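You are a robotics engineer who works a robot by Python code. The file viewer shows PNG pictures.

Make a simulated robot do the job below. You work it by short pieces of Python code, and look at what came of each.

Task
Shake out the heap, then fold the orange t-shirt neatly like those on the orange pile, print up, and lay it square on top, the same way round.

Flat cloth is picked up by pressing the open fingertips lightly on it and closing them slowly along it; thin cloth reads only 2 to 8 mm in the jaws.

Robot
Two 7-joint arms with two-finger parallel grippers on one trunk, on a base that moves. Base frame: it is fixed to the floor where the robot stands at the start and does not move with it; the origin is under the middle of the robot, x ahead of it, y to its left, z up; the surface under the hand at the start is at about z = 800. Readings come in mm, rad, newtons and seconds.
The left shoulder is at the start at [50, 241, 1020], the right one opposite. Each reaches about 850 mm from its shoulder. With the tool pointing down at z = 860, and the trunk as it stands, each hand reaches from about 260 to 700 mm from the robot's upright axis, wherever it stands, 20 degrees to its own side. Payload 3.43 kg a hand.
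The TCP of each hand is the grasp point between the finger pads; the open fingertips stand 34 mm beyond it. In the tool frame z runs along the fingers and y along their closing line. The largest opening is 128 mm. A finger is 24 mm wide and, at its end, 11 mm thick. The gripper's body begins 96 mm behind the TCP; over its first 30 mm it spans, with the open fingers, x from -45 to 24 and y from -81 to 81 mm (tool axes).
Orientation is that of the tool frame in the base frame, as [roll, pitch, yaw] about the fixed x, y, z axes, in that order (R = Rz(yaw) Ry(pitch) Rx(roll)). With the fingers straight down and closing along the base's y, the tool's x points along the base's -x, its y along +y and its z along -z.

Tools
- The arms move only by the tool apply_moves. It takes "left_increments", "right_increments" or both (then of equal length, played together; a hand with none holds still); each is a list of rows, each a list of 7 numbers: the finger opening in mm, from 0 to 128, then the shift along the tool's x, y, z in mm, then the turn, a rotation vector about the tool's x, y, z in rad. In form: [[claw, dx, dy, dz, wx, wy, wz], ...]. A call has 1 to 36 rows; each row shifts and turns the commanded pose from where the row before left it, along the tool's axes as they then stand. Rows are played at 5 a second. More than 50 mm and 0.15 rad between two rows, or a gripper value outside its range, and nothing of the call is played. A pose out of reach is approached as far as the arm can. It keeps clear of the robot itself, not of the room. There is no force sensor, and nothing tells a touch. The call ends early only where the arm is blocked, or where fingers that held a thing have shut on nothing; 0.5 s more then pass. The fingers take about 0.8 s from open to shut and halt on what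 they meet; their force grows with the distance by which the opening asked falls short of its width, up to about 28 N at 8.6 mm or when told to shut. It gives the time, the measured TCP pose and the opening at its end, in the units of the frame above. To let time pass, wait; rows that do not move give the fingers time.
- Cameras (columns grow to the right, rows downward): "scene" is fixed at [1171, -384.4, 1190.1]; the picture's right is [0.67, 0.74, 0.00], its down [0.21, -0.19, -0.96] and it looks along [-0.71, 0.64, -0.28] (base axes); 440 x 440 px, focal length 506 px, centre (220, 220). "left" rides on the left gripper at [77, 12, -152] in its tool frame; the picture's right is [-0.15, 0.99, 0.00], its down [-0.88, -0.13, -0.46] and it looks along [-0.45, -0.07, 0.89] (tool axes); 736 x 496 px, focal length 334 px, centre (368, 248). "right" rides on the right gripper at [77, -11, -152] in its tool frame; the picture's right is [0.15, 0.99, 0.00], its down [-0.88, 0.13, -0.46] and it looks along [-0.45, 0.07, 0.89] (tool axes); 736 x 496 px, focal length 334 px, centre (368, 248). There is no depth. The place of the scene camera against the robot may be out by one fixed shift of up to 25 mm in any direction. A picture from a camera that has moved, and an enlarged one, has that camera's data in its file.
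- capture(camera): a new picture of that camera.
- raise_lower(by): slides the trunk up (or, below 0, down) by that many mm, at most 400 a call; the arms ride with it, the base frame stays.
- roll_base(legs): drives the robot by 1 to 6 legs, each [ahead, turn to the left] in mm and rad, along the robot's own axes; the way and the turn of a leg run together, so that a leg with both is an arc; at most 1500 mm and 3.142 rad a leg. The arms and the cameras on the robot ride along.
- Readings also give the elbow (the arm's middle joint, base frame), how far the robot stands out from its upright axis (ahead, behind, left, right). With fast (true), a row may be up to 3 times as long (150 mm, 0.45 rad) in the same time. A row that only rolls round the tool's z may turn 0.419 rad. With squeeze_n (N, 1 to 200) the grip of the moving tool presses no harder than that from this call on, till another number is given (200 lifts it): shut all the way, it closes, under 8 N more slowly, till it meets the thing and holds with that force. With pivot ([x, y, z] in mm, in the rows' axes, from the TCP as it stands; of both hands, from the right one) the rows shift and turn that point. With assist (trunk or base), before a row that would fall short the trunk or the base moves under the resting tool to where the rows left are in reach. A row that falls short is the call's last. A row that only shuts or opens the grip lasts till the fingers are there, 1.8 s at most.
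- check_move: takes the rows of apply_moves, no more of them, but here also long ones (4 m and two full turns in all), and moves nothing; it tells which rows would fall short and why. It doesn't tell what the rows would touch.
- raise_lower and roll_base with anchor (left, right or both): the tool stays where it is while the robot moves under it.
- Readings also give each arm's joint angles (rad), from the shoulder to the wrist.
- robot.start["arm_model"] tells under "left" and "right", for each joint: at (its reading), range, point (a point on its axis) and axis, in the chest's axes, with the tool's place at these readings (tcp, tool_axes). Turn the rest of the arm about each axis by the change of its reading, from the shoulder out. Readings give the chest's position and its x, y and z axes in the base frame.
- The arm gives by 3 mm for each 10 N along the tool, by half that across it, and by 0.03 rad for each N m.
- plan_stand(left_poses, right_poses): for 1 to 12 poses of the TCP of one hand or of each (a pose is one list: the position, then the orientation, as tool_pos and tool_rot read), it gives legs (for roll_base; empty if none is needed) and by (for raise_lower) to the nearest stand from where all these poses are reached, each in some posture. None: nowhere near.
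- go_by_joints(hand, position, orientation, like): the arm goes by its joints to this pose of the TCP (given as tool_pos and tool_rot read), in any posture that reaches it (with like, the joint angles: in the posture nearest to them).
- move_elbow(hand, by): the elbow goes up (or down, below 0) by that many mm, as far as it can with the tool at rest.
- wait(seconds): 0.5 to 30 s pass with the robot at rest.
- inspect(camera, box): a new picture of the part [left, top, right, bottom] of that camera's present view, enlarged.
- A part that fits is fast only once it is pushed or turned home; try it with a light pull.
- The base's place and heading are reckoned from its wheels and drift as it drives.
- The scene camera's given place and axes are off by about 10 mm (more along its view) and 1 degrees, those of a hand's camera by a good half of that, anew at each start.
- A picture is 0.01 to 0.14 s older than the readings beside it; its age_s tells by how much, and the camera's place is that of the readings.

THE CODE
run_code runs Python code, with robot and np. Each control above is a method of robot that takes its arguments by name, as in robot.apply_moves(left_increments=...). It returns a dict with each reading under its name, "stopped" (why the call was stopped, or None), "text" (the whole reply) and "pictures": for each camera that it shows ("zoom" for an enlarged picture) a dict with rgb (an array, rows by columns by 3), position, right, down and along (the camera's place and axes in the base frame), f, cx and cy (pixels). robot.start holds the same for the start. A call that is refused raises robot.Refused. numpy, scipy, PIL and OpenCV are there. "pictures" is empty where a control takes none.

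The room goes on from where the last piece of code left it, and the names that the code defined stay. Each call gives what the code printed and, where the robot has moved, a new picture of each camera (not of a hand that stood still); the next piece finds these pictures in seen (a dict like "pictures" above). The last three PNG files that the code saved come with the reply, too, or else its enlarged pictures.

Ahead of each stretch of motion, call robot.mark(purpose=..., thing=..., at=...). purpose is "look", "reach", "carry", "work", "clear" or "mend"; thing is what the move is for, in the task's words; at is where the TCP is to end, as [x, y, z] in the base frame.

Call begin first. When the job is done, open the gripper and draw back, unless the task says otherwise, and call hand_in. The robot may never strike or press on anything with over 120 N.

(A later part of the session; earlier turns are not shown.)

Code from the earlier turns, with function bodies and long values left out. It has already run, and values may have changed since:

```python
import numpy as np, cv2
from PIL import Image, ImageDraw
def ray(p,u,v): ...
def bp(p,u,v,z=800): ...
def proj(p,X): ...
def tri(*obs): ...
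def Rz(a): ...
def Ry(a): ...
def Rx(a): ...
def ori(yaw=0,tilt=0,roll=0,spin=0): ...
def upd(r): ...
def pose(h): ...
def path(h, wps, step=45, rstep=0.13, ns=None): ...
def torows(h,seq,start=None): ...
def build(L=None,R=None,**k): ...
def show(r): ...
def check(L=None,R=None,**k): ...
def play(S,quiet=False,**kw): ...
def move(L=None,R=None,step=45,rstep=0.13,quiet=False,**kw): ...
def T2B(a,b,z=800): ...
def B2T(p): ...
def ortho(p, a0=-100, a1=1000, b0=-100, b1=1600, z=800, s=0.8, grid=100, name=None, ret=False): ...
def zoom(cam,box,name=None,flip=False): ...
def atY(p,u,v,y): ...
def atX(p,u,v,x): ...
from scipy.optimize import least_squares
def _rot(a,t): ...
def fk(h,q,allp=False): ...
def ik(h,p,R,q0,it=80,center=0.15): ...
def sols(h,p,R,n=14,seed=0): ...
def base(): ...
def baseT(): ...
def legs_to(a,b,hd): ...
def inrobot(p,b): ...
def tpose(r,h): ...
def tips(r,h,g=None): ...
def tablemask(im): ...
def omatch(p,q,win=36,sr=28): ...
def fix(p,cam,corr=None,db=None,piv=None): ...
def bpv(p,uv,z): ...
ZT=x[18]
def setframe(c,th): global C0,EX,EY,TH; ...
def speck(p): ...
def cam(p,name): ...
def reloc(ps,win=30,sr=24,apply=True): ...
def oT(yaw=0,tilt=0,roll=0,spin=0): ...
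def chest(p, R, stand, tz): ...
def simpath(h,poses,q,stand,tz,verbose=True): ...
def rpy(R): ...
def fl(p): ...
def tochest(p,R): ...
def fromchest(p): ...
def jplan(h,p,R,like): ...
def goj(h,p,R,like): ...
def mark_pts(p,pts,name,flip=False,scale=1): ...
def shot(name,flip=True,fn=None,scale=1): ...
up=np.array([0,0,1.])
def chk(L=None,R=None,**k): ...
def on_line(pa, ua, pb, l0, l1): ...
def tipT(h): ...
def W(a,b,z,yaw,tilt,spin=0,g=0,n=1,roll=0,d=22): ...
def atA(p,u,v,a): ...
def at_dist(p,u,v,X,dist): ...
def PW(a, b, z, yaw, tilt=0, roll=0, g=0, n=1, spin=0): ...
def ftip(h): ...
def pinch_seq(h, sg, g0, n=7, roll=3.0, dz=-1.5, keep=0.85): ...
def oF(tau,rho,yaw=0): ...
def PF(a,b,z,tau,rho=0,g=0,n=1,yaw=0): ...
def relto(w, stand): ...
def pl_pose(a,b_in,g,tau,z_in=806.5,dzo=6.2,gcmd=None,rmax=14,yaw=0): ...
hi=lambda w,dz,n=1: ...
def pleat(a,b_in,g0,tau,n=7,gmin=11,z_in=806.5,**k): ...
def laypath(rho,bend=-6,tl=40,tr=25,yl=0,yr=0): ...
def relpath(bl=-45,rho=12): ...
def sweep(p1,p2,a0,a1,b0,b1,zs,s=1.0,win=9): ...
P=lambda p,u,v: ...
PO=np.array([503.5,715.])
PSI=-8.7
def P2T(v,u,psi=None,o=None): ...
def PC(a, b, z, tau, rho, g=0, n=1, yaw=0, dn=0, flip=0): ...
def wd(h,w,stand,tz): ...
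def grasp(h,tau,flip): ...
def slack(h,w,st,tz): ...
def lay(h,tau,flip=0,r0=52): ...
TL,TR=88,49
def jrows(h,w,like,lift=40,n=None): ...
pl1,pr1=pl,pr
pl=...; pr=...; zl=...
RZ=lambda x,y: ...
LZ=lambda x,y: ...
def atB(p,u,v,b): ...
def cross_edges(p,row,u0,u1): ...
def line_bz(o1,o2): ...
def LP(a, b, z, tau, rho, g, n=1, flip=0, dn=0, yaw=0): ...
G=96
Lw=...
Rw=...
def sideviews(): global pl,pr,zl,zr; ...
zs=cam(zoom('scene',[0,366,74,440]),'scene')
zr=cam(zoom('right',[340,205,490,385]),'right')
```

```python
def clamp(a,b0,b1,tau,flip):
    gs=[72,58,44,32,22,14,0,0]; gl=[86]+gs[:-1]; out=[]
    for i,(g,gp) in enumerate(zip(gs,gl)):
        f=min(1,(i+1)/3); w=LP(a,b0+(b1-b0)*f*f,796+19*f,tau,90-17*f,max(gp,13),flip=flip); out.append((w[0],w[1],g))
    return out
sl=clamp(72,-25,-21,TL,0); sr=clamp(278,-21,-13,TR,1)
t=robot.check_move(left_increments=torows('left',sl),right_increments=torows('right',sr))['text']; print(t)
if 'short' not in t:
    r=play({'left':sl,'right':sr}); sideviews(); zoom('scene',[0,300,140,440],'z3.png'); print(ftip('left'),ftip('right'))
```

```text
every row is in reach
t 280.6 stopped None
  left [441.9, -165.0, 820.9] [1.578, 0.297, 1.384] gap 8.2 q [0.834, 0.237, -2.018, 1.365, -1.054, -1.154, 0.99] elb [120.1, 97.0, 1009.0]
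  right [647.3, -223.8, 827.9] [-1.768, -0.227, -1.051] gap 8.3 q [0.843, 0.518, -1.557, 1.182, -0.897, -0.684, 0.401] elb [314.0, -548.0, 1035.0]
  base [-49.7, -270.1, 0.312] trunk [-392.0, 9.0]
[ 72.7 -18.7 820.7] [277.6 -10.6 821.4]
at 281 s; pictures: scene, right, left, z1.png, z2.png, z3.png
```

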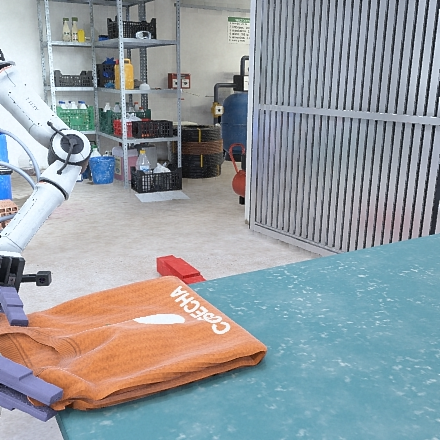

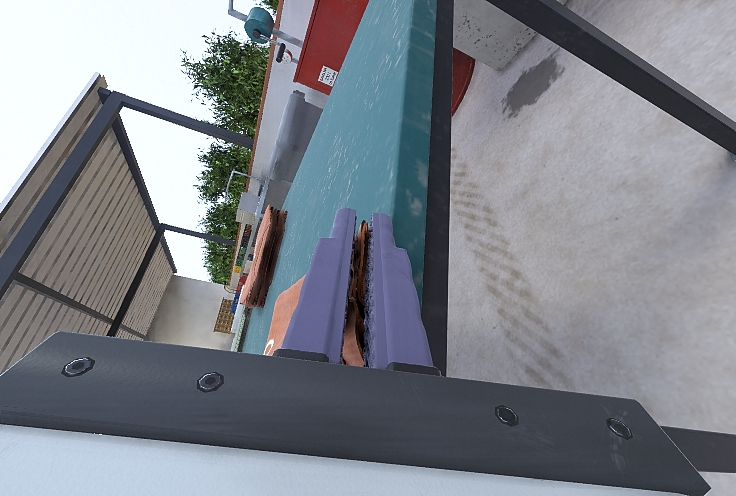

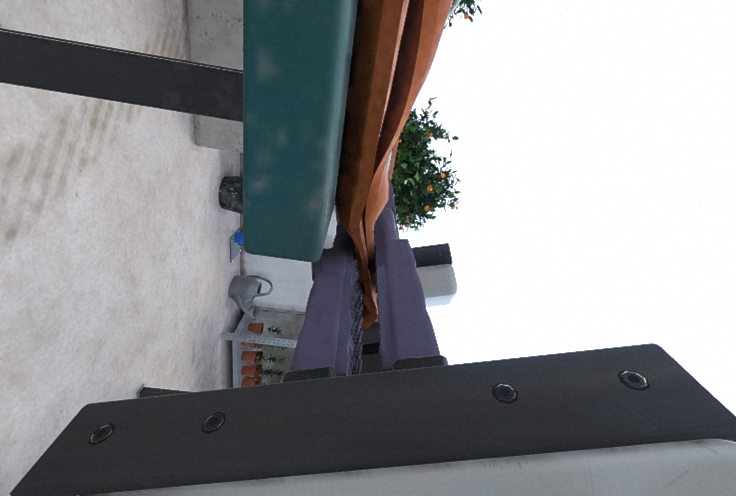

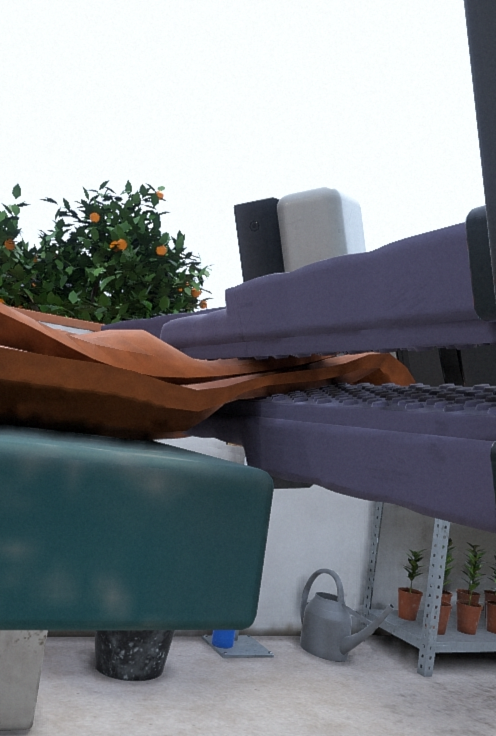

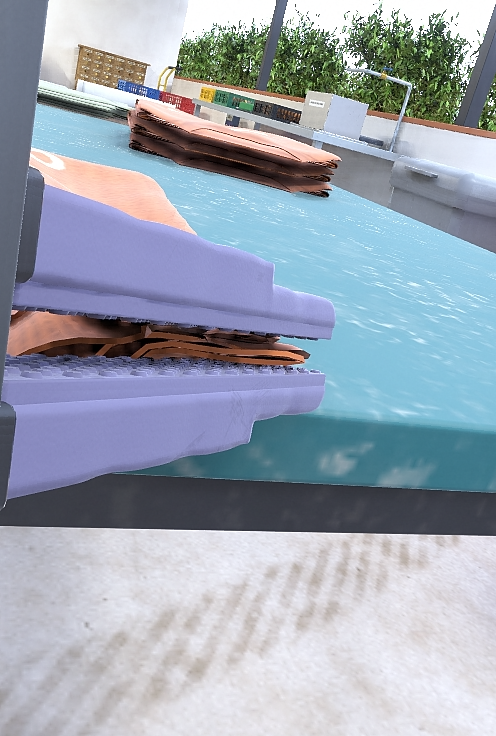

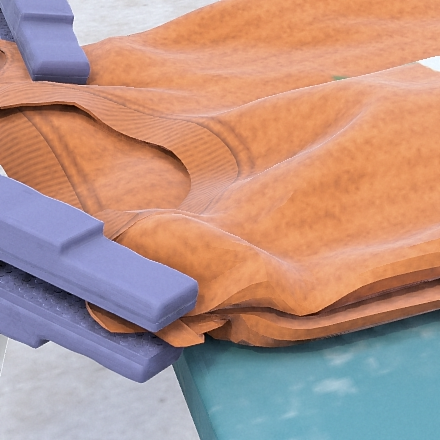

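```python
Lw=[PC(72,0,870,TL,62),PC(70,55,990,TL,48),PC(68,95,1110,TL,38),PC(68,100,1190,TL,35)]
Rw=[PC(278,7,871,TR,62,flip=1),PC(280,61,994,TR,48,flip=1),PC(281,100,1116,TR,38,flip=1),PC(281,105,1196,TR,35,flip=1)]
robot.mark(purpose='carry',thing='folded orange t-shirt',at=[float(v) for v in Lw[-1][0]])
if chk(L=Lw,R=Rw,step=30):
    r=move(L=Lw,R=Rw,step=30); shot('scene',fn='s.png',scale=2); pl=shot('left'); pr=shot('right'); print(ftip('left'),ftip('right'))
```

```text
15 every row is in reach
t 284.1 stopped None
  left [463.4, -49.3, 1191.1] [1.623, 0.96, 1.41] gap 8.2 q [1.555, 0.84, -1.637, 2.22, -0.063, -0.873, 1.007] elb [72.0, 252.0, 1216.0]
  right [678.3, -104.7, 1214.1] [-2.32, -0.667, -0.808] gap 8.2 q [1.819, 0.185, -1.588, 1.103, 0.902, -1.178, -1.271] elb [369.0, -427.0, 1296.0]
  base [-49.7, -270.1, 0.312] trunk [-392.0, 9.0]
[  68.2   98.4 1190.1] [ 281.8  103.8 1195.9]
at 285 s; pictures: scene, right, left, s.png
```

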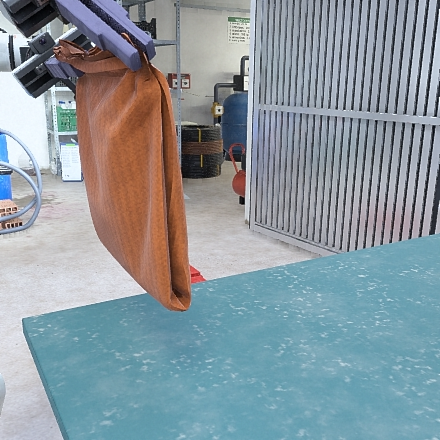

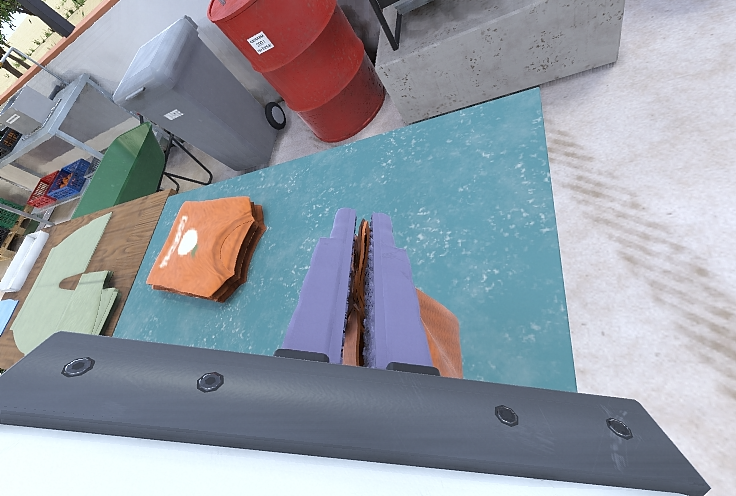

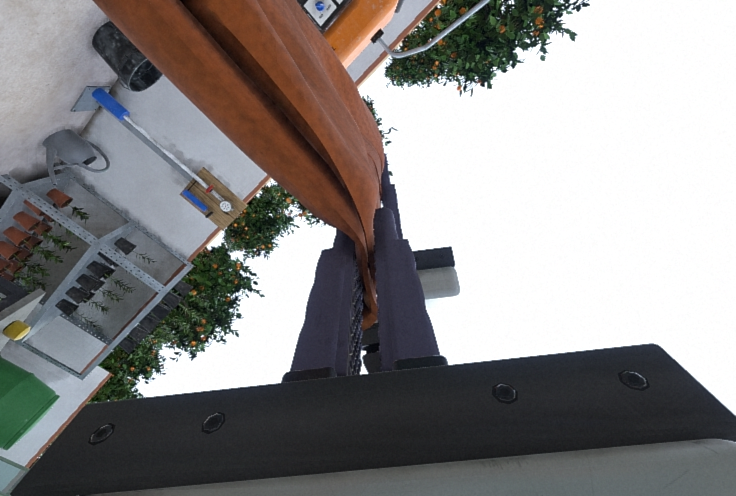

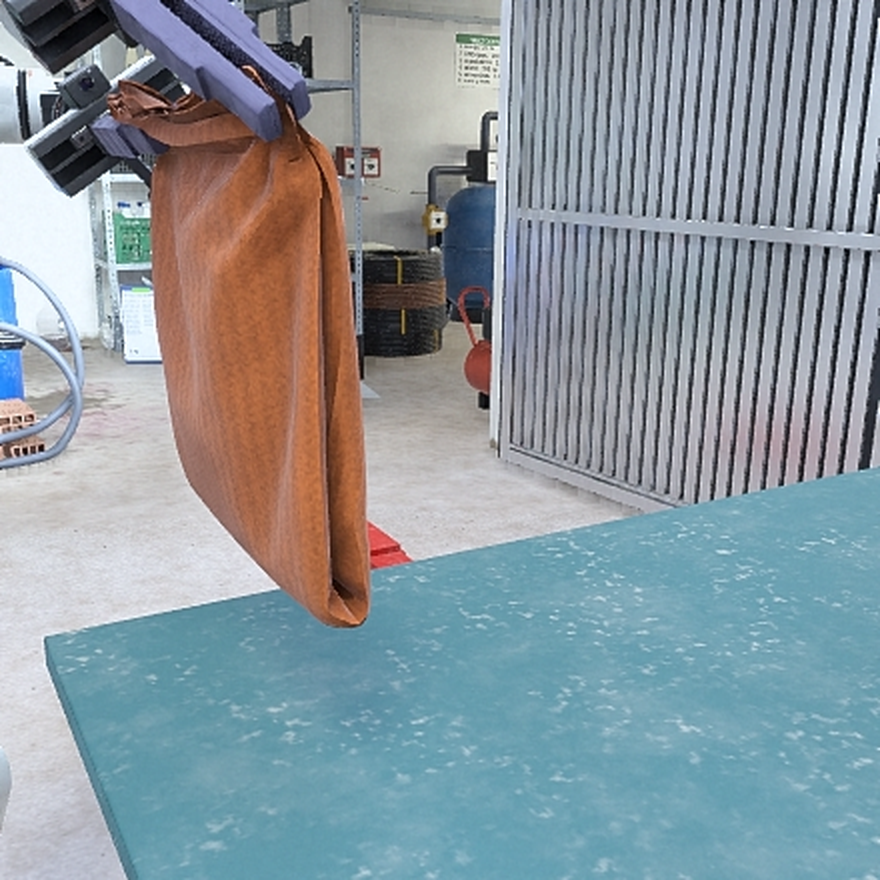

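```python
reloc([pr]); print(baseT(),ftip('left'),ftip('right'))
ps=shot('scene')
for nm,u,v,a in (('far bottom',178,311,298),('far bottom L',168,308,298),('far bottom R',190,305,298),('near bottom',97,243,25),('far mid',178,180,298)):
    print(nm,atA(ps,u,v,a))
zs=cam(zoom('scene',[40,10,170,140]),'scene'); Image.fromarray(zs['rgb']).resize((880,880),Image.LANCZOS).save('z3.png')
print(ps['rgb'].shape)
ortho(pr,300,760,600,1120,z=850,s=1.6,grid=50,name='o1.png')
```

```text
reloc n 176 shift [-3.9  1.2] deg -0.25 res 2.0 -> 0.4
[-412.7 -232.4   30.8] [  71.9   98.4 1190.1] [ 285.4  104.7 1195.9]
far bottom [298.  137.  909.1]
far bottom L [298.  124.2 915.9]
far bottom R [298.  152.7 913.4]
near bottom [ 25.  119.5 914.8]
far mid [ 298.   138.5 1066.4]
(440, 440, 3)
at 286 s; pictures: z3.png, o1.png
```

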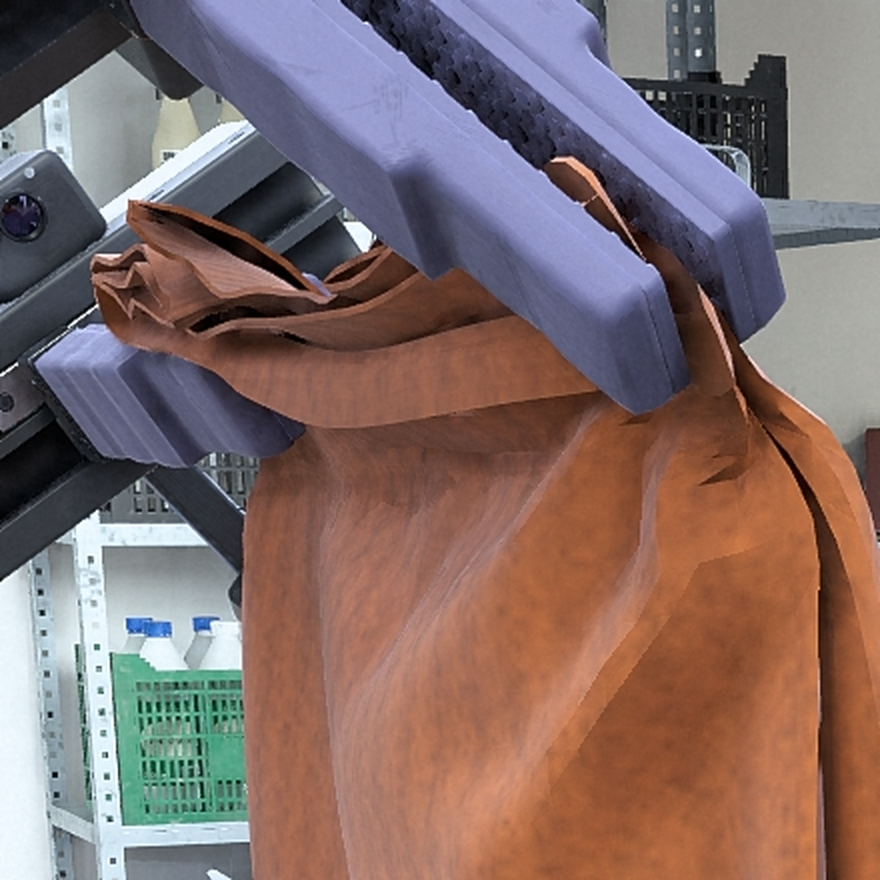

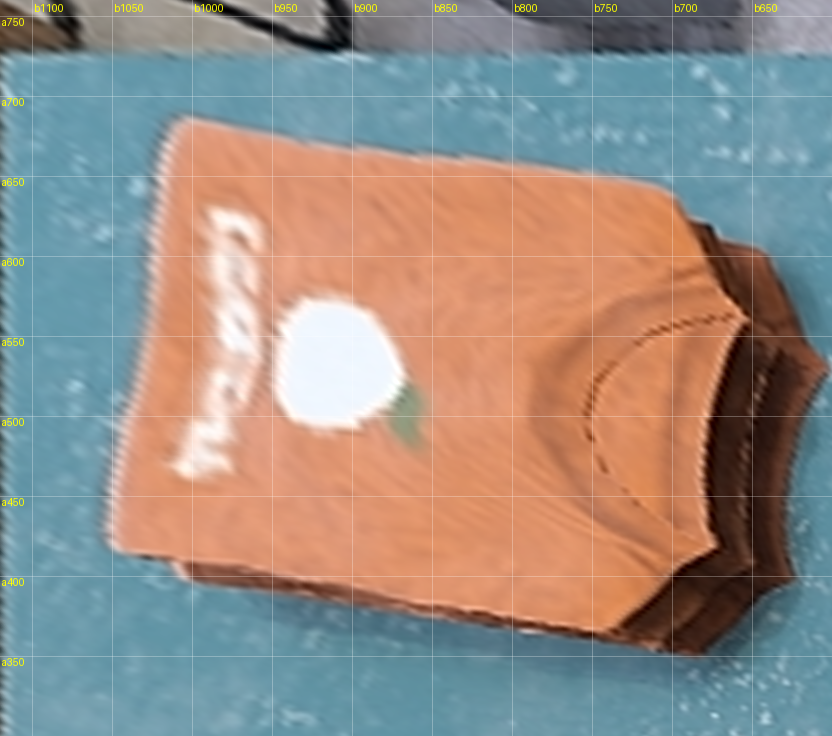

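```python
SP=(-215,745,29)
b0=baseT(); th0=np.radians(b0[2]); th2=np.radians(SP[2]); rr_=150.
def endp(x):
    th1,s=x
    return b0[:2]+rr_*np.array([np.sin(th1)-np.sin(th0),np.cos(th0)-np.cos(th1)])+s*np.array([np.cos(th1),np.sin(th1)])+rr_*np.array([np.sin(th1)-np.sin(th2),np.cos(th2)-np.cos(th1)])-np.array(SP[:2])
th1,s=least_squares(endp,[1.5,700],x_scale=[.01,10]).x; print(np.degrees(th1),s)
robot.mark(purpose='carry',thing='folded orange t-shirt to the orange pile',at=[float(v) for v in T2B(280,1060,1190)])
r=upd(robot.roll_base(legs=[[float(rr_*(th1-th0)),float(th1-th0)],[float(s),0.],[float(rr_*(th1-th2)),float(th2-th1)]])); show(r)
pl=shot('left'); pr=shot('right'); reloc([pr,pl],sr=36)
print(baseT(),ftip('left'),ftip('right'))
```

```text
86.27826363673857 738.3795468320731
t 295.3 stopped None
  left [883.2, 833.9, 1191.3] [1.621, 0.958, 1.358] gap 8.0 q [1.55, 0.843, -1.632, 2.22, -0.063, -0.866, 1.002] elb [506.0, 1154.0, 1215.0]
  right [1095.3, 767.4, 1213.8] [-2.328, -0.663, -0.859] gap 7.9 q [1.819, 0.178, -1.585, 1.091, 0.906, -1.185, -1.274] elb [770.0, 464.0, 1296.0]
  base [359.3, 637.6, 0.261] trunk [-392.0, 9.0]
reloc n 7 shift [-3.5 -7.2] deg -0.18 res 6.1 -> 0.5
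[-217.9  750.9   28.1] [ 281.8 1060.2 1190.3] [ 495.6 1055.9 1195.4]
at 295 s; pictures: scene, right, left
```

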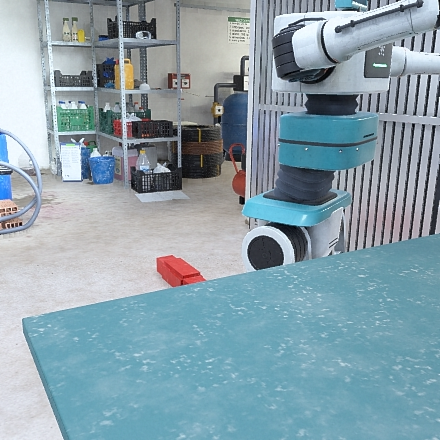

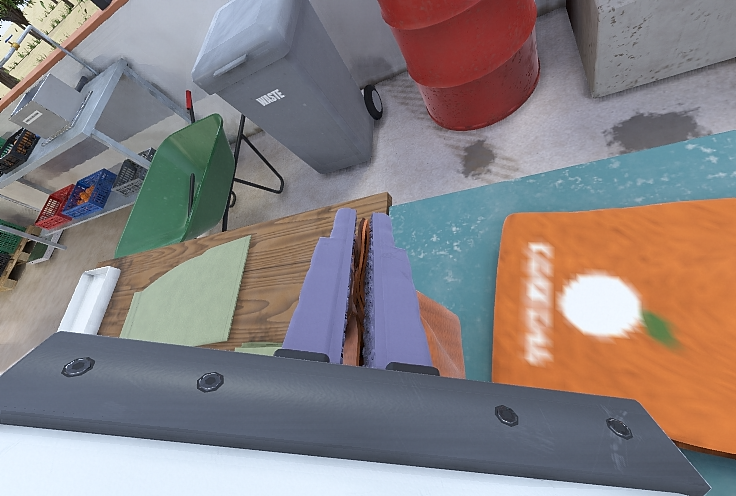

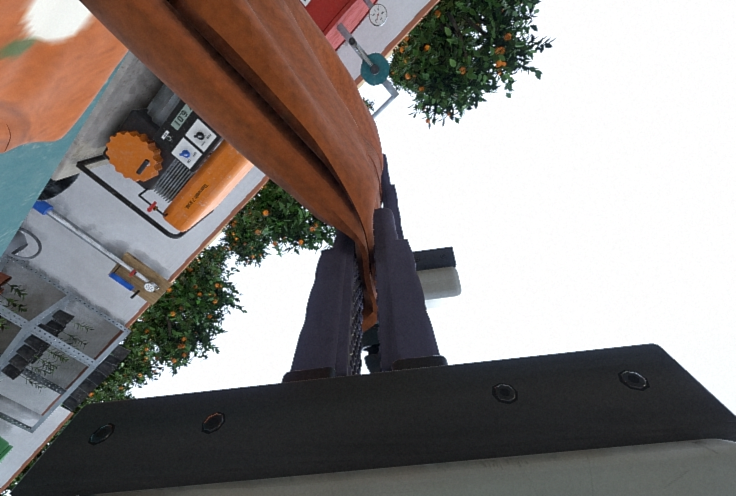

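```python
def overlay(I,pts,a1,b1,s,col=(0,255,255)):
    d=ImageDraw.Draw(I); xy=[((b1-b)*s,(a1-a)*s) for a,b in pts]; d.line(xy+[xy[0]],fill=col,width=1); return I
PP=[(367,735),(415,683),(559,663),(640,695),(686,1005),(416,1047)]
I=ortho(pr,300,800,620,1240,z=850,s=1.6,grid=50); overlay(I,PP,800,1240,1.6).save('o1.png')
I=ortho(pl,300,800,620,1240,z=850,s=1.6,grid=50); overlay(I,PP,800,1240,1.6).save('o2.png')
print('table far-left corner',B2T(bp(pr,391,207,ZT)),'far edge',B2T(bp(pr,735,130,ZT)),'left edge',B2T(bp(pr,393,245,ZT)))
```

```text
table far-left corner [ 778.5 1229.6  799.3] far edge [778.1 699.4 799.3] left edge [ 688.2 1222.2  799.3]
at 295 s; pictures: o1.png, o2.png
```

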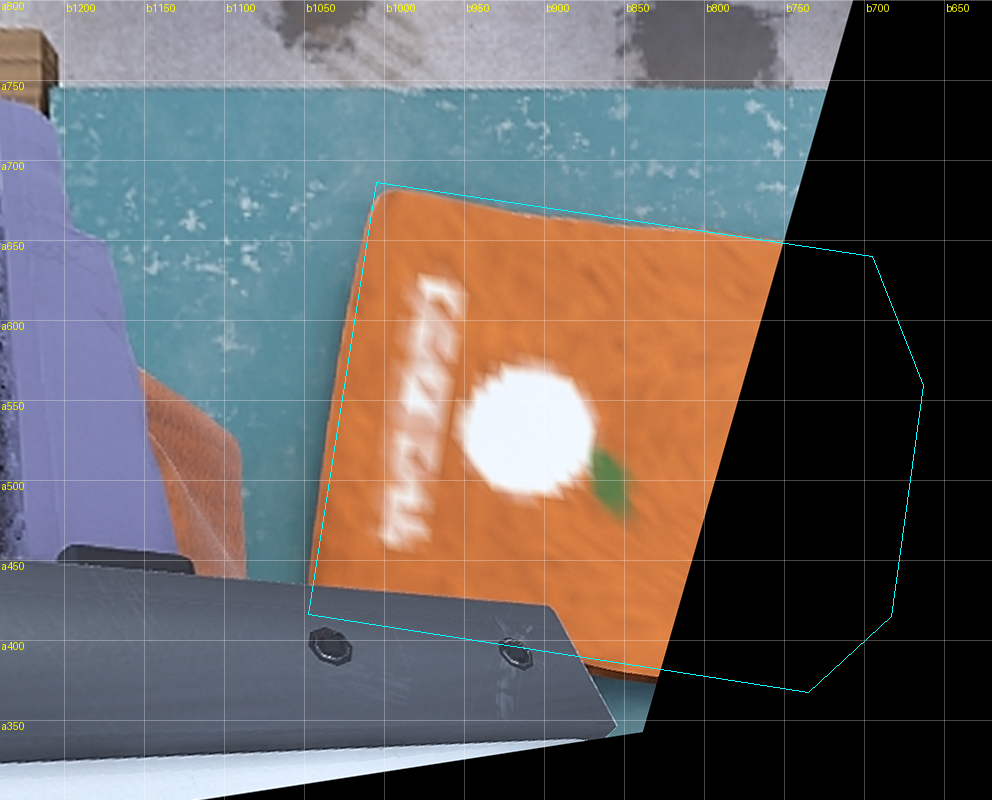

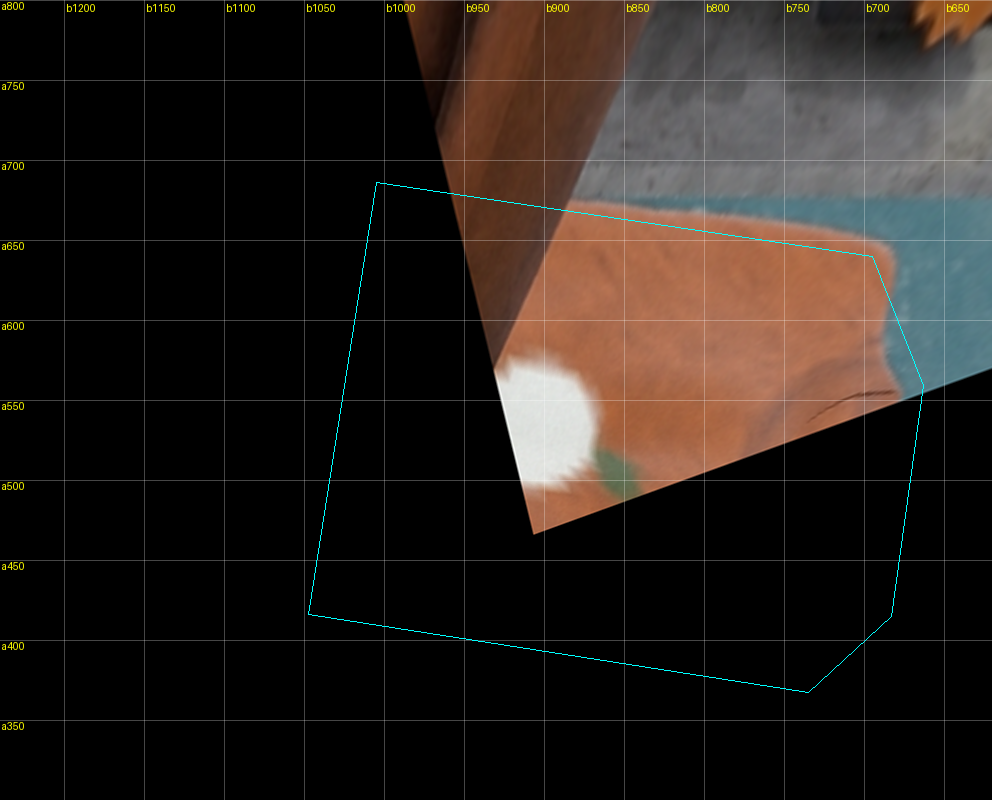

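```python
VL,VR=-88,125.5
def LL(u,z,rho,dn,g=0,n=1,v=None): return PC(*P2T(VL if v is None else v,u),z,TL,rho,g,n,yaw=PSI,dn=dn)
def RR(u,z,rho,dn,g=0,n=1,v=None): return PC(*P2T(VR if v is None else v,u),z,TR,rho,g,n,yaw=PSI,dn=dn,flip=1)
Lw=[LL(280,1157,52,0),LL(277,1133,52,0),LL(231,1116,53,1),LL(157,1044,56,5),LL(86,964,60,11),LL(41,908,64,16),LL(18,877,66,19)]
Rw=[RR(284,1150,52,0),RR(281,1126,52,0),RR(235,1110,53,0),RR(162,1040,56,0),RR(92,962,60,1),RR(48,907,64,3),RR(26,877,66,5)]
print([round(slack('left',w,baseT(),199)) for w in Lw],[round(slack('right',w,baseT(),199)) for w in Rw])
print('hanging corner',B2T(bp(pr,460,320,915))-ftip('right'))
ok=chk(L=Lw,R=Rw)
if ok:
    robot.mark(purpose='carry',thing='folded orange t-shirt onto the orange pile',at=[float(v) for v in Lw[-1][0]])
    r=move(L=Lw[:1],R=Rw[:1],step=25)
    pl=shot('left'); pr=shot('right')
```

```text
[127, 124, 131, 122, 72, 31, 5] [15, 18, 48, 84, 94, 85, 77]
hanging corner [   8.9   13.4 -280.4]
17 left hand would fall short: row 17 (row 17: the arm would meet the robot's body; short by 38.0 mm and 0.07 rad; the last pose is in reach with the trunk moved by -150.0 mm; with assist the robot looks for a place from which the rows are in reach)
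at 297 s; pictures: scene
```

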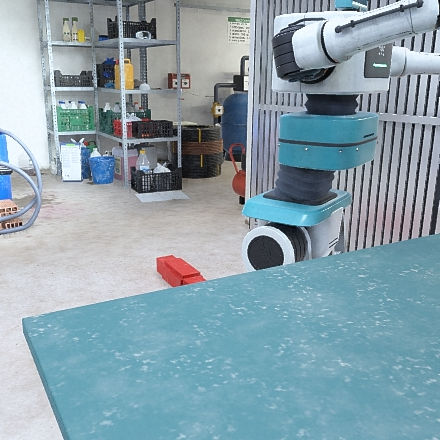

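```python
bt=baseT()
def back(w,d,dz=0,g=None): return (w[0]-w[1][:,2]*d+up*dz,w[1],w[2] if g is None else g,1)
for hd in (20,16,12,8):
    st=(bt[0],bt[1],hd)
    L2=Lw[3:]+[back(Lw[-1],70,5,30),back(Lw[-1],90,90,30)]; R2=Rw[3:]+[back(Rw[-1],70,5,30),back(Rw[-1],90,90,30)]
    print(hd,[round(slack('left',w,st,199)) for w in L2],[round(slack('right',w,st,199)) for w in R2])
    chk(L=[relto(w,st) for w in L2],R=[relto(w,st) for w in R2])
chk(L=Lw[:5],R=Rw[:5])
```

```text
20 [153, 122, 80, 56, 100, 109] [51, 64, 57, 50, 116, 165]
17 every row is in reach
16 [168, 136, 104, 80, 120, 129] [34, 48, 43, 36, 103, 151]
16 every row is in reach
12 [184, 151, 120, 101, 141, 149] [17, 32, 27, 21, 88, 136]
16 every row is in reach
8 [200, 165, 133, 114, 161, 169] [0, 16, 12, 6, 73, 120]
16 every row is in reach
14 every row is in reach
at 297 s; pictures: scene
```

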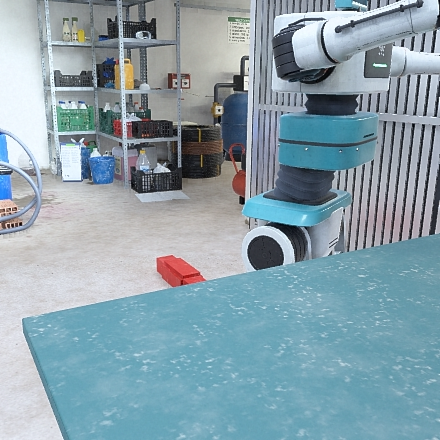

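```python
robot.mark(purpose='carry',thing='folded orange t-shirt onto the orange pile',at=[float(v) for v in Lw[-1][0]])
r=move(L=Lw[:1],R=Rw[:1],step=25)
pl=shot('left'); pr=shot('right')
def T2P(p):
    s=np.radians(PSI); d=np.array(p[:2])-PO; return np.r_[d@[np.cos(s),np.sin(s)],d@[-np.sin(s),np.cos(s)],p[2]].round(1)
print(T2P(ftip('left')),T2P(ftip('right')),T2P(B2T(pr['position'])),T2P(B2T(pl['position'])))
```

```text
t 299.5 stopped None
  left [1043.3, 743.6, 1157.8] [1.595, 0.667, 1.227] gap 8.0 q [1.534, 0.328, -1.703, 1.461, -0.234, -0.534, 0.927] elb [618.0, 1042.0, 1207.0]
  right [1244.2, 649.5, 1164.0] [-2.044, -0.485, -1.117] gap 7.9 q [1.614, 0.26, -1.501, 0.642, 0.86, -0.646, -1.361] elb [782.0, 440.0, 1235.0]
  base [359.4, 637.7, 0.261] trunk [-392.0, 9.0]
[ -88.9  279.8 1157.2] [ 124.3  283.9 1150.3] [  36.4  147.4 1268. ] [-275.5  345.3 1119.4]
at 300 s; pictures: scene, right, left
```

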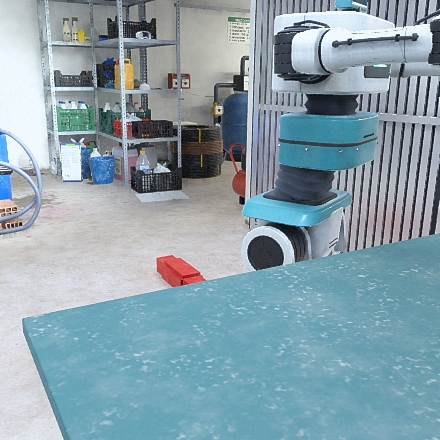

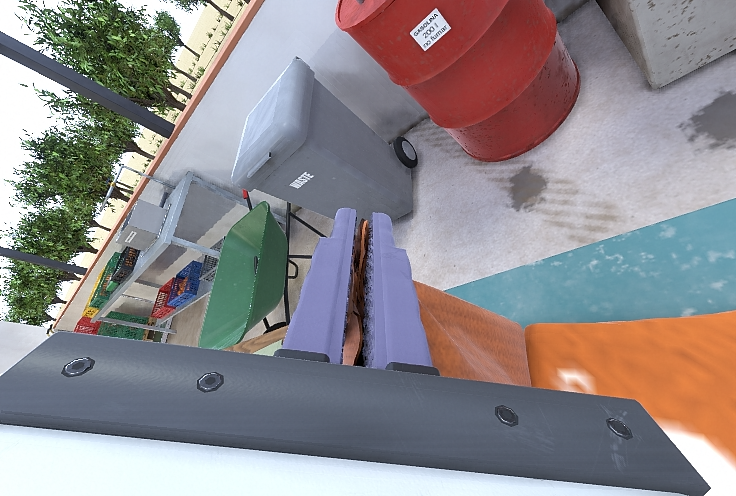

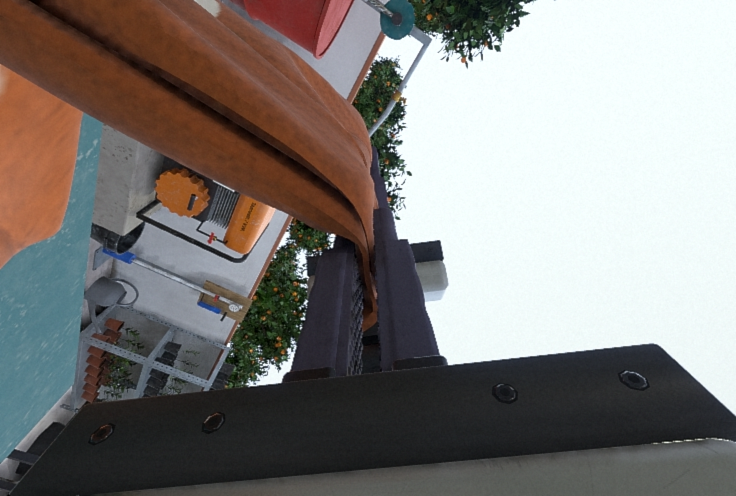

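```python
zr=cam(zoom('right',[410,260,620,400],'z1.png'),'right')
for u,v in ((524,329),(531,385)): print('shirt',T2P(B2T(bp(pr,u,v,875))))
for u,v in ((530,324),(735,311)): print('pile',T2P(B2T(bp(pr,u,v,848))))
# near edge of the hanging shirt in the left camera, on the plane v=-137
def atV(p,u,v,vv):
    o,d=ray(p,u,v); f=lambda t:T2P(B2T(o+d*t))[0]-vv
    t=-f(0)/((f(1000)-f(0))/1000); return T2P(B2T(o+d*t))
for u,v in ((2,65),(60,2)): print('near edge',atV(pl,u,v,-137))
```

```text
shirt [120.9 303.1 875. ]
shirt [ 61.6 300.4 875. ]
pile [132.4 306.2 848. ]
pile [133.4 134.5 848. ]
near edge [-137.   285.1 1001.6]
near edge [-137.   315.6 1016.7]
at 301 s; pictures: z1.png
```

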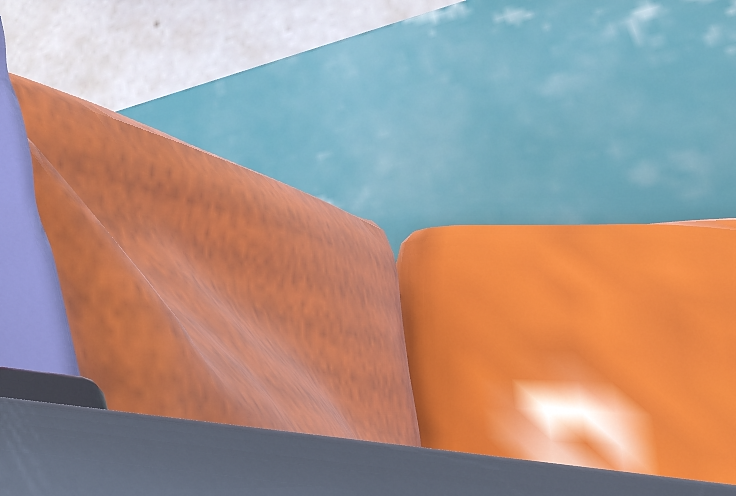

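```python
VL,VR=-83,130.5
Lw=[LL(282,1133,52,0,n=2),LL(240,1112,53,1),LL(162,1043,56,5)]
Rw=[RR(286,1126,52,0,n=2),RR(244,1106,53,0),RR(167,1039,56,0)]
if chk(L=Lw,R=Rw,step=22):
    r=move(L=Lw,R=Rw,step=22)
    if not r['stopped']:
        pl2=shot('left',flip=False,fn='l2.png'); pr2=shot('right',flip=False,fn='r2.png')
        r=upd(robot.roll_base(legs=[[0.,float(np.radians(18-baseT()[2]))]],anchor='both')); show(r)
    pl=shot('left'); pr=shot('right'); print(baseT(),T2P(ftip('left')),T2P(ftip('right')))
```

```text
10 every row is in reach
t 303.2 stopped None
  left [1005.7, 632.0, 1046.7] [1.698, 0.59, 1.297] gap 7.9 q [1.351, 0.063, -1.775, 1.396, -0.286, -0.775, 0.84] elb [641.0, 964.0, 1149.0]
  right [1206.2, 537.4, 1051.3] [-1.988, -0.436, -1.143] gap 7.8 q [1.374, 0.705, -1.499, 1.164, 0.457, -0.532, -0.927] elb [756.0, 304.0, 1173.0]
  base [359.4, 637.7, 0.261] trunk [-392.0, 9.0]
t 306.1 stopped None
  left [1006.1, 631.6, 1046.7] [1.707, 0.586, 1.295] gap 8.0 q [1.372, 0.293, -1.787, 1.593, -0.269, -0.909, 0.84] elb [680.0, 981.0, 1156.0]
  right [1206.6, 537.1, 1051.9] [-1.986, -0.435, -1.145] gap 7.8 q [1.421, 0.36, -1.555, 0.843, 0.627, -0.407, -1.094] elb [732.0, 340.0, 1176.0]
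  base [359.4, 641.3, 0.085] trunk [-391.0, 10.0]
[-218.6  754.6   18. ] [ -82.   162.2 1042.9] [ 131.2  166.5 1039.5]
at 306 s; pictures: scene, right, left, l2.png, r2.png
```

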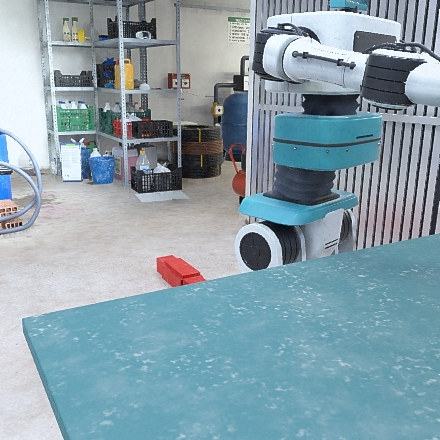

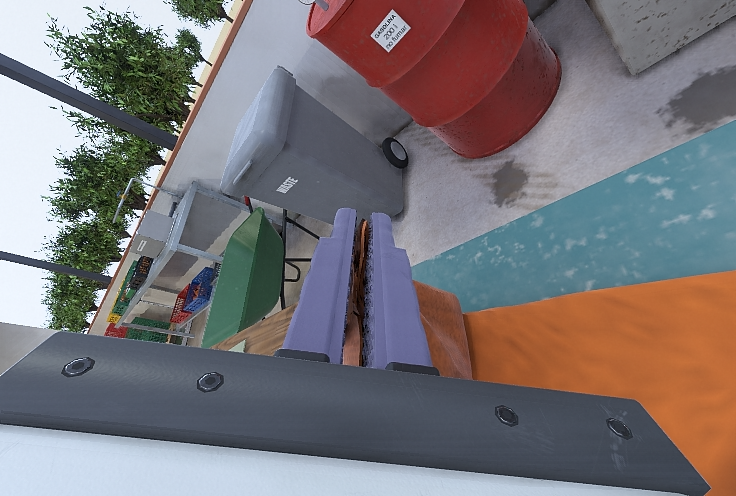

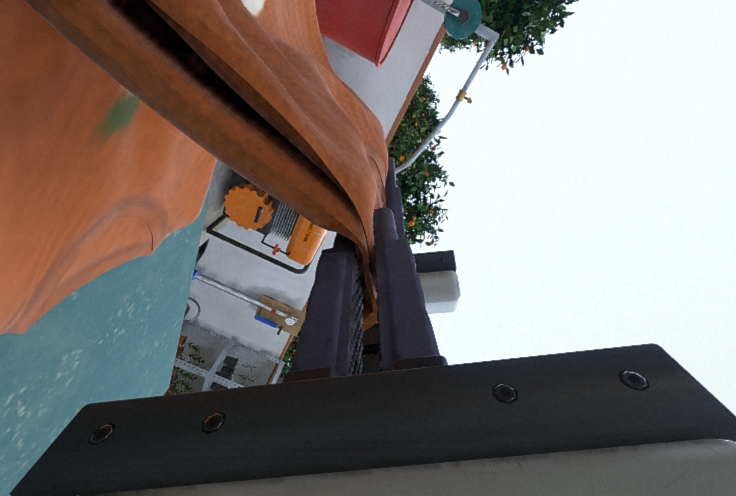

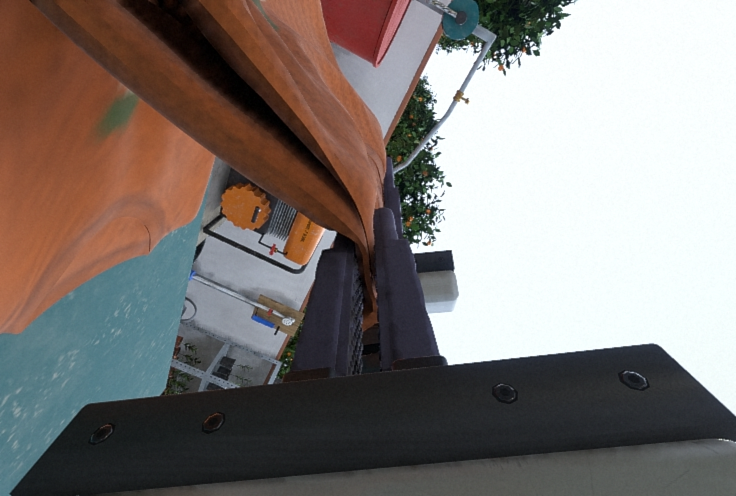

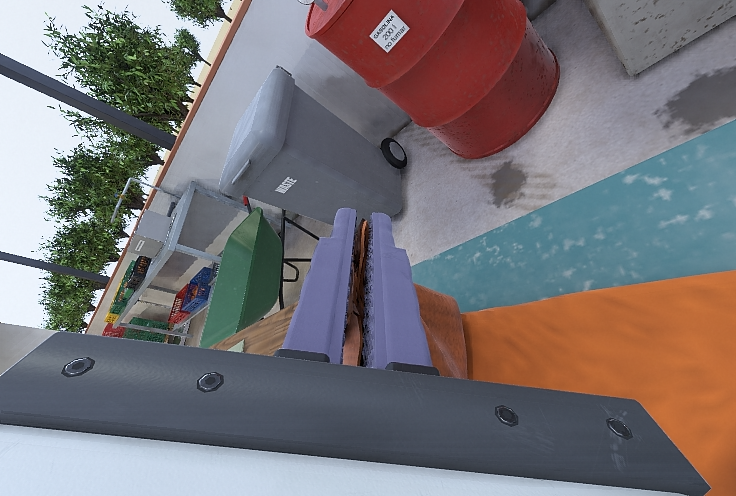

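```python
for u,v in ((462,315),(470,378),(456,296)): print(T2P(B2T(bp(pr,u,v,870))),T2P(B2T(bp(pr,u,v,850))))
Lw=[LL(90,965,60,11),LL(43,909,64,16),LL(17,879,66,19)]
Rw=[RR(96,963,60,1),RR(50,909,64,3),RR(25,881,66,5)]
if chk(L=Lw,R=Rw,step=22):
    r=move(L=Lw,R=Rw,step=22)
    print(T2P(ftip('left')),T2P(ftip('right')))
    pl=shot('left'); pr=shot('right')
    Image.fromarray(pl['rgb']).rotate(90,expand=True).save('z1.png'); Image.fromarray(pr['rgb']).rotate(-90,expand=True).save('z2.png')
```

```text
[121.9 216.6 870. ] [127.6 230.7 850. ]
[ 64.2 208.7 870. ] [ 65.7 222.2 850. ]
[142.2 223.7 870. ] [149.3 238.2 850. ]
11 every row is in reach
t 308.9 stopped None
  left [953.2, 496.6, 890.4] [1.943, 0.391, 1.37] gap 7.9 q [1.152, -0.173, -1.918, 1.147, -0.145, -0.946, 0.67] elb [670.0, 837.0, 1091.0]
  right [1153.8, 404.6, 893.0] [-1.942, -0.304, -1.161] gap 7.8 q [0.984, 0.602, -1.257, 0.873, 0.209, -0.047, -0.869] elb [670.0, 265.0, 1078.0]
  base [359.4, 641.3, 0.085] trunk [-391.0, 10.0]
[-82.7  17.3 879. ] [130.6  25.3 881.2]
at 309 s; pictures: scene, right, left, z1.png, z2.png
```

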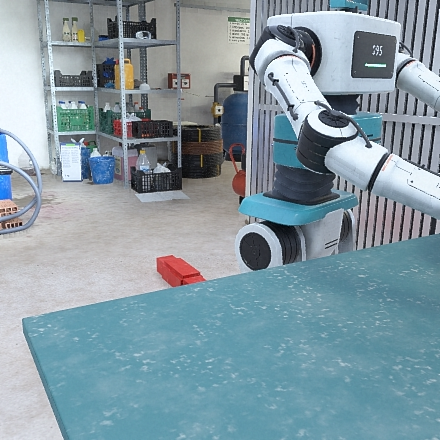

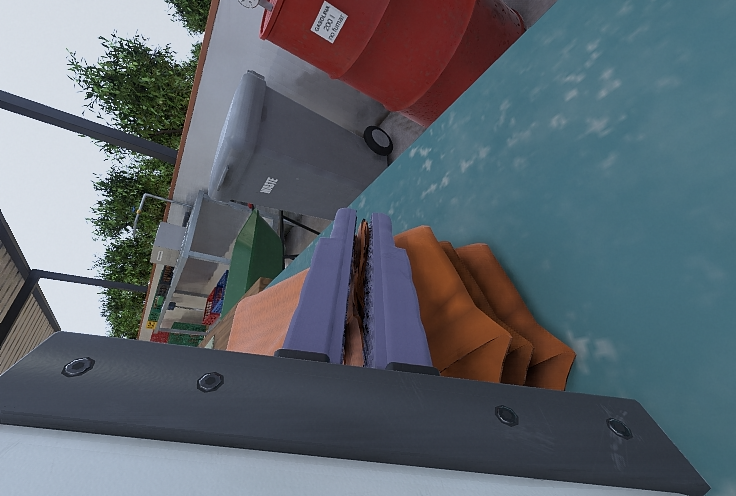

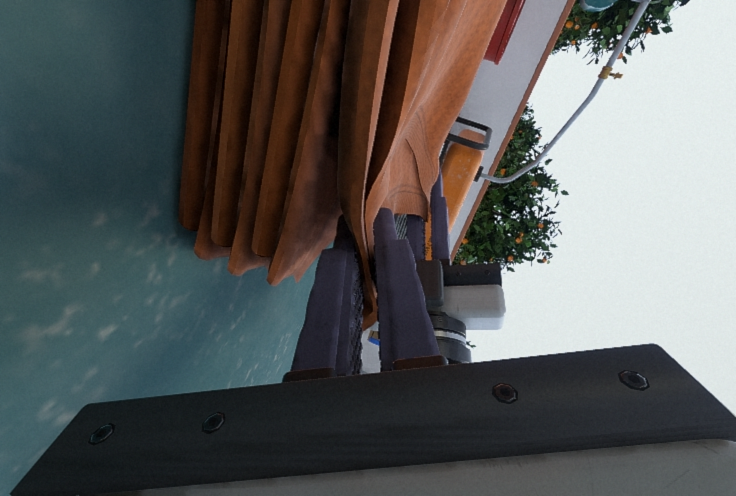

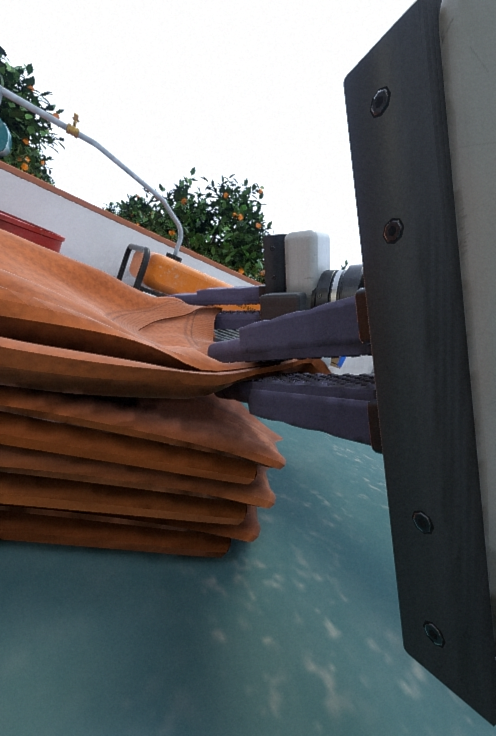

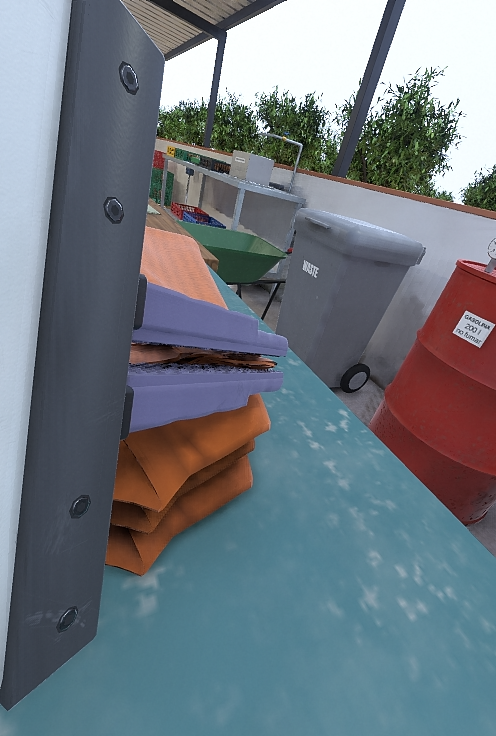

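```python
zr=cam(zoom('right',[200,200,540,400]),'right'); Image.fromarray(zr['rgb']).rotate(-90,expand=True).save('z2.png')
zl=cam(zoom('left',[170,100,450,340]),'left'); Image.fromarray(zl['rgb']).rotate(90,expand=True).save('z1.png')
print('cams',T2P(B2T(pr['position'])),T2P(B2T(pl['position'])))
for nm,u,v in (('my far fold corner',236,305),('my far edge',305,270),('pile far shoulder',430,226),('pile collar tip',511,335)):
    print(nm,[T2P(B2T(bp(pr,u,v,z))).tolist() for z in (845,855,875,885)])
for nm,u,v in (('pile near shoulder',272,285),('pile near edge',325,2),('my near edge',362,2),('my near edge top half',410,2),('my hem corner',372,326)):
    print(nm,[atV(pl,u,v,vv).tolist() for vv in (-140,-130,-120)])
```

```text
cams [  49.  -131.6  976.3] [-266.6   89.1  919.6]
my far fold corner [[162.2, 527.9, 845.0], [153.6, 477.7, 855.0], [136.4, 377.3, 875.0], [127.8, 327.1, 885.0]]
my far edge [[155.4, 203.7, 845.0], [147.3, 178.2, 855.0], [131.1, 127.1, 875.0], [123.0, 101.6, 885.0]]
pile far shoulder [[137.9, 6.3, 845.0], [131.1, -4.2, 855.0], [117.6, -25.2, 875.0], [110.8, -35.7, 885.0]]
pile collar tip [[69.0, -42.0, 845.0], [67.5, -48.8, 855.0], [64.5, -62.5, 875.0], [62.9, -69.3, 885.0]]
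pile near shoulder [[-140.0, -7.0, 855.6], [-130.0, -14.6, 850.5], [-120.0, -22.1, 845.5]]
pile near edge [[-140.0, 111.3, 854.0], [-130.0, 113.1, 848.8], [-120.0, 114.9, 843.6]]
my near edge [[-140.0, 114.2, 867.3], [-130.0, 116.2, 863.1], [-120.0, 118.2, 859.0]]
my near edge top half [[-140.0, 117.7, 883.3], [-130.0, 119.9, 880.4], [-120.0, 122.2, 877.6]]
my hem corner [[-140.0, -4.3, 908.5], [-130.0, -11.7, 907.6], [-120.0, -19.0, 906.7]]
at 309 s; pictures: z2.png, z1.png
```

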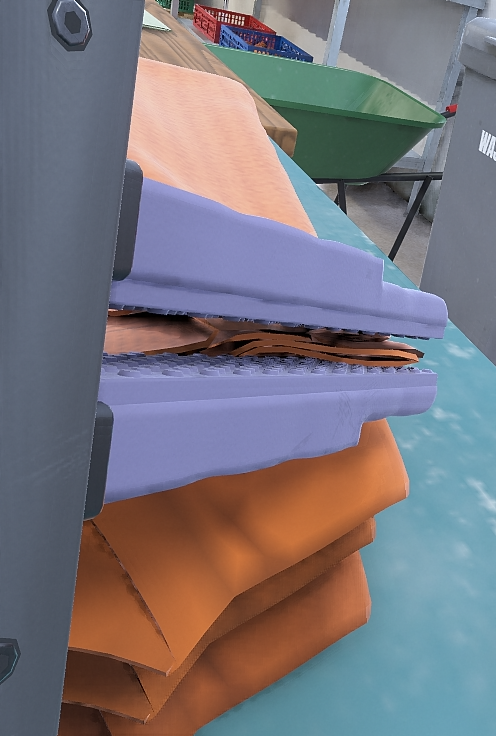

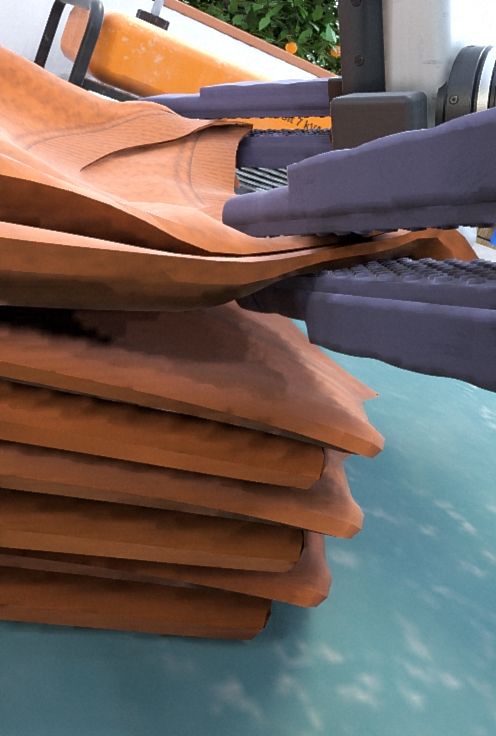

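```python
def opened(h,g,g0=8):
    p,R=pose(h); y=R[:,1]*np.sign(R[2,1]); return p+y*(g-g0)/2,R
def dP(dv,du,dz=0): return T2B(*P2T(dv,du),dz)-T2B(*P2T(0,0),0)
pL,RL=opened('left',34); pR,RRt=opened('right',34)
cl,cr=pose('left'),pose('right')
Lw=[(cl[0]+(pL-cl[0])*.25,RL,24,1),(pL,RL,34,2),(pL+dP(-80,0,3),RL,34,5),(pL+dP(-110,10,70),RL,40,2)]
Rw=[(cr[0]+(pR-cr[0])*.25,RRt,24,1),(pR,RRt,34,2),(pR+dP(16,-68,0),RRt,34,5),(pR+dP(0,-100,70),RRt,40,2)]
robot.mark(purpose='clear',thing='folded orange t-shirt on the pile',at=[float(v) for v in Lw[-1][0]])
if chk(L=Lw,R=Rw):
    r=move(L=Lw,R=Rw)
    pl=shot('left'); pr=shot('right')
    Image.fromarray(pl['rgb']).rotate(90,expand=True).save('z1.png'); Image.fromarray(pr['rgb']).rotate(-90,expand=True).save('z2.png')
```

```text
10 every row is in reach
t 311.8 stopped None
  left [860.3, 550.3, 971.6] [1.944, 0.391, 1.37] gap 39.8 q [1.292, 0.075, -1.883, 1.829, -0.059, -1.34, 0.59] elb [687.0, 915.0, 1129.0]
  right [1120.0, 316.5, 974.4] [-1.942, -0.304, -1.162] gap 39.8 q [1.236, 0.962, -1.581, 1.201, 0.349, -0.044, -0.738] elb [634.0, 178.0, 1156.0]
  base [359.4, 641.3, 0.085] trunk [-391.0, 10.0]
at 312 s; pictures: scene, right, left, z1.png, z2.png
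```

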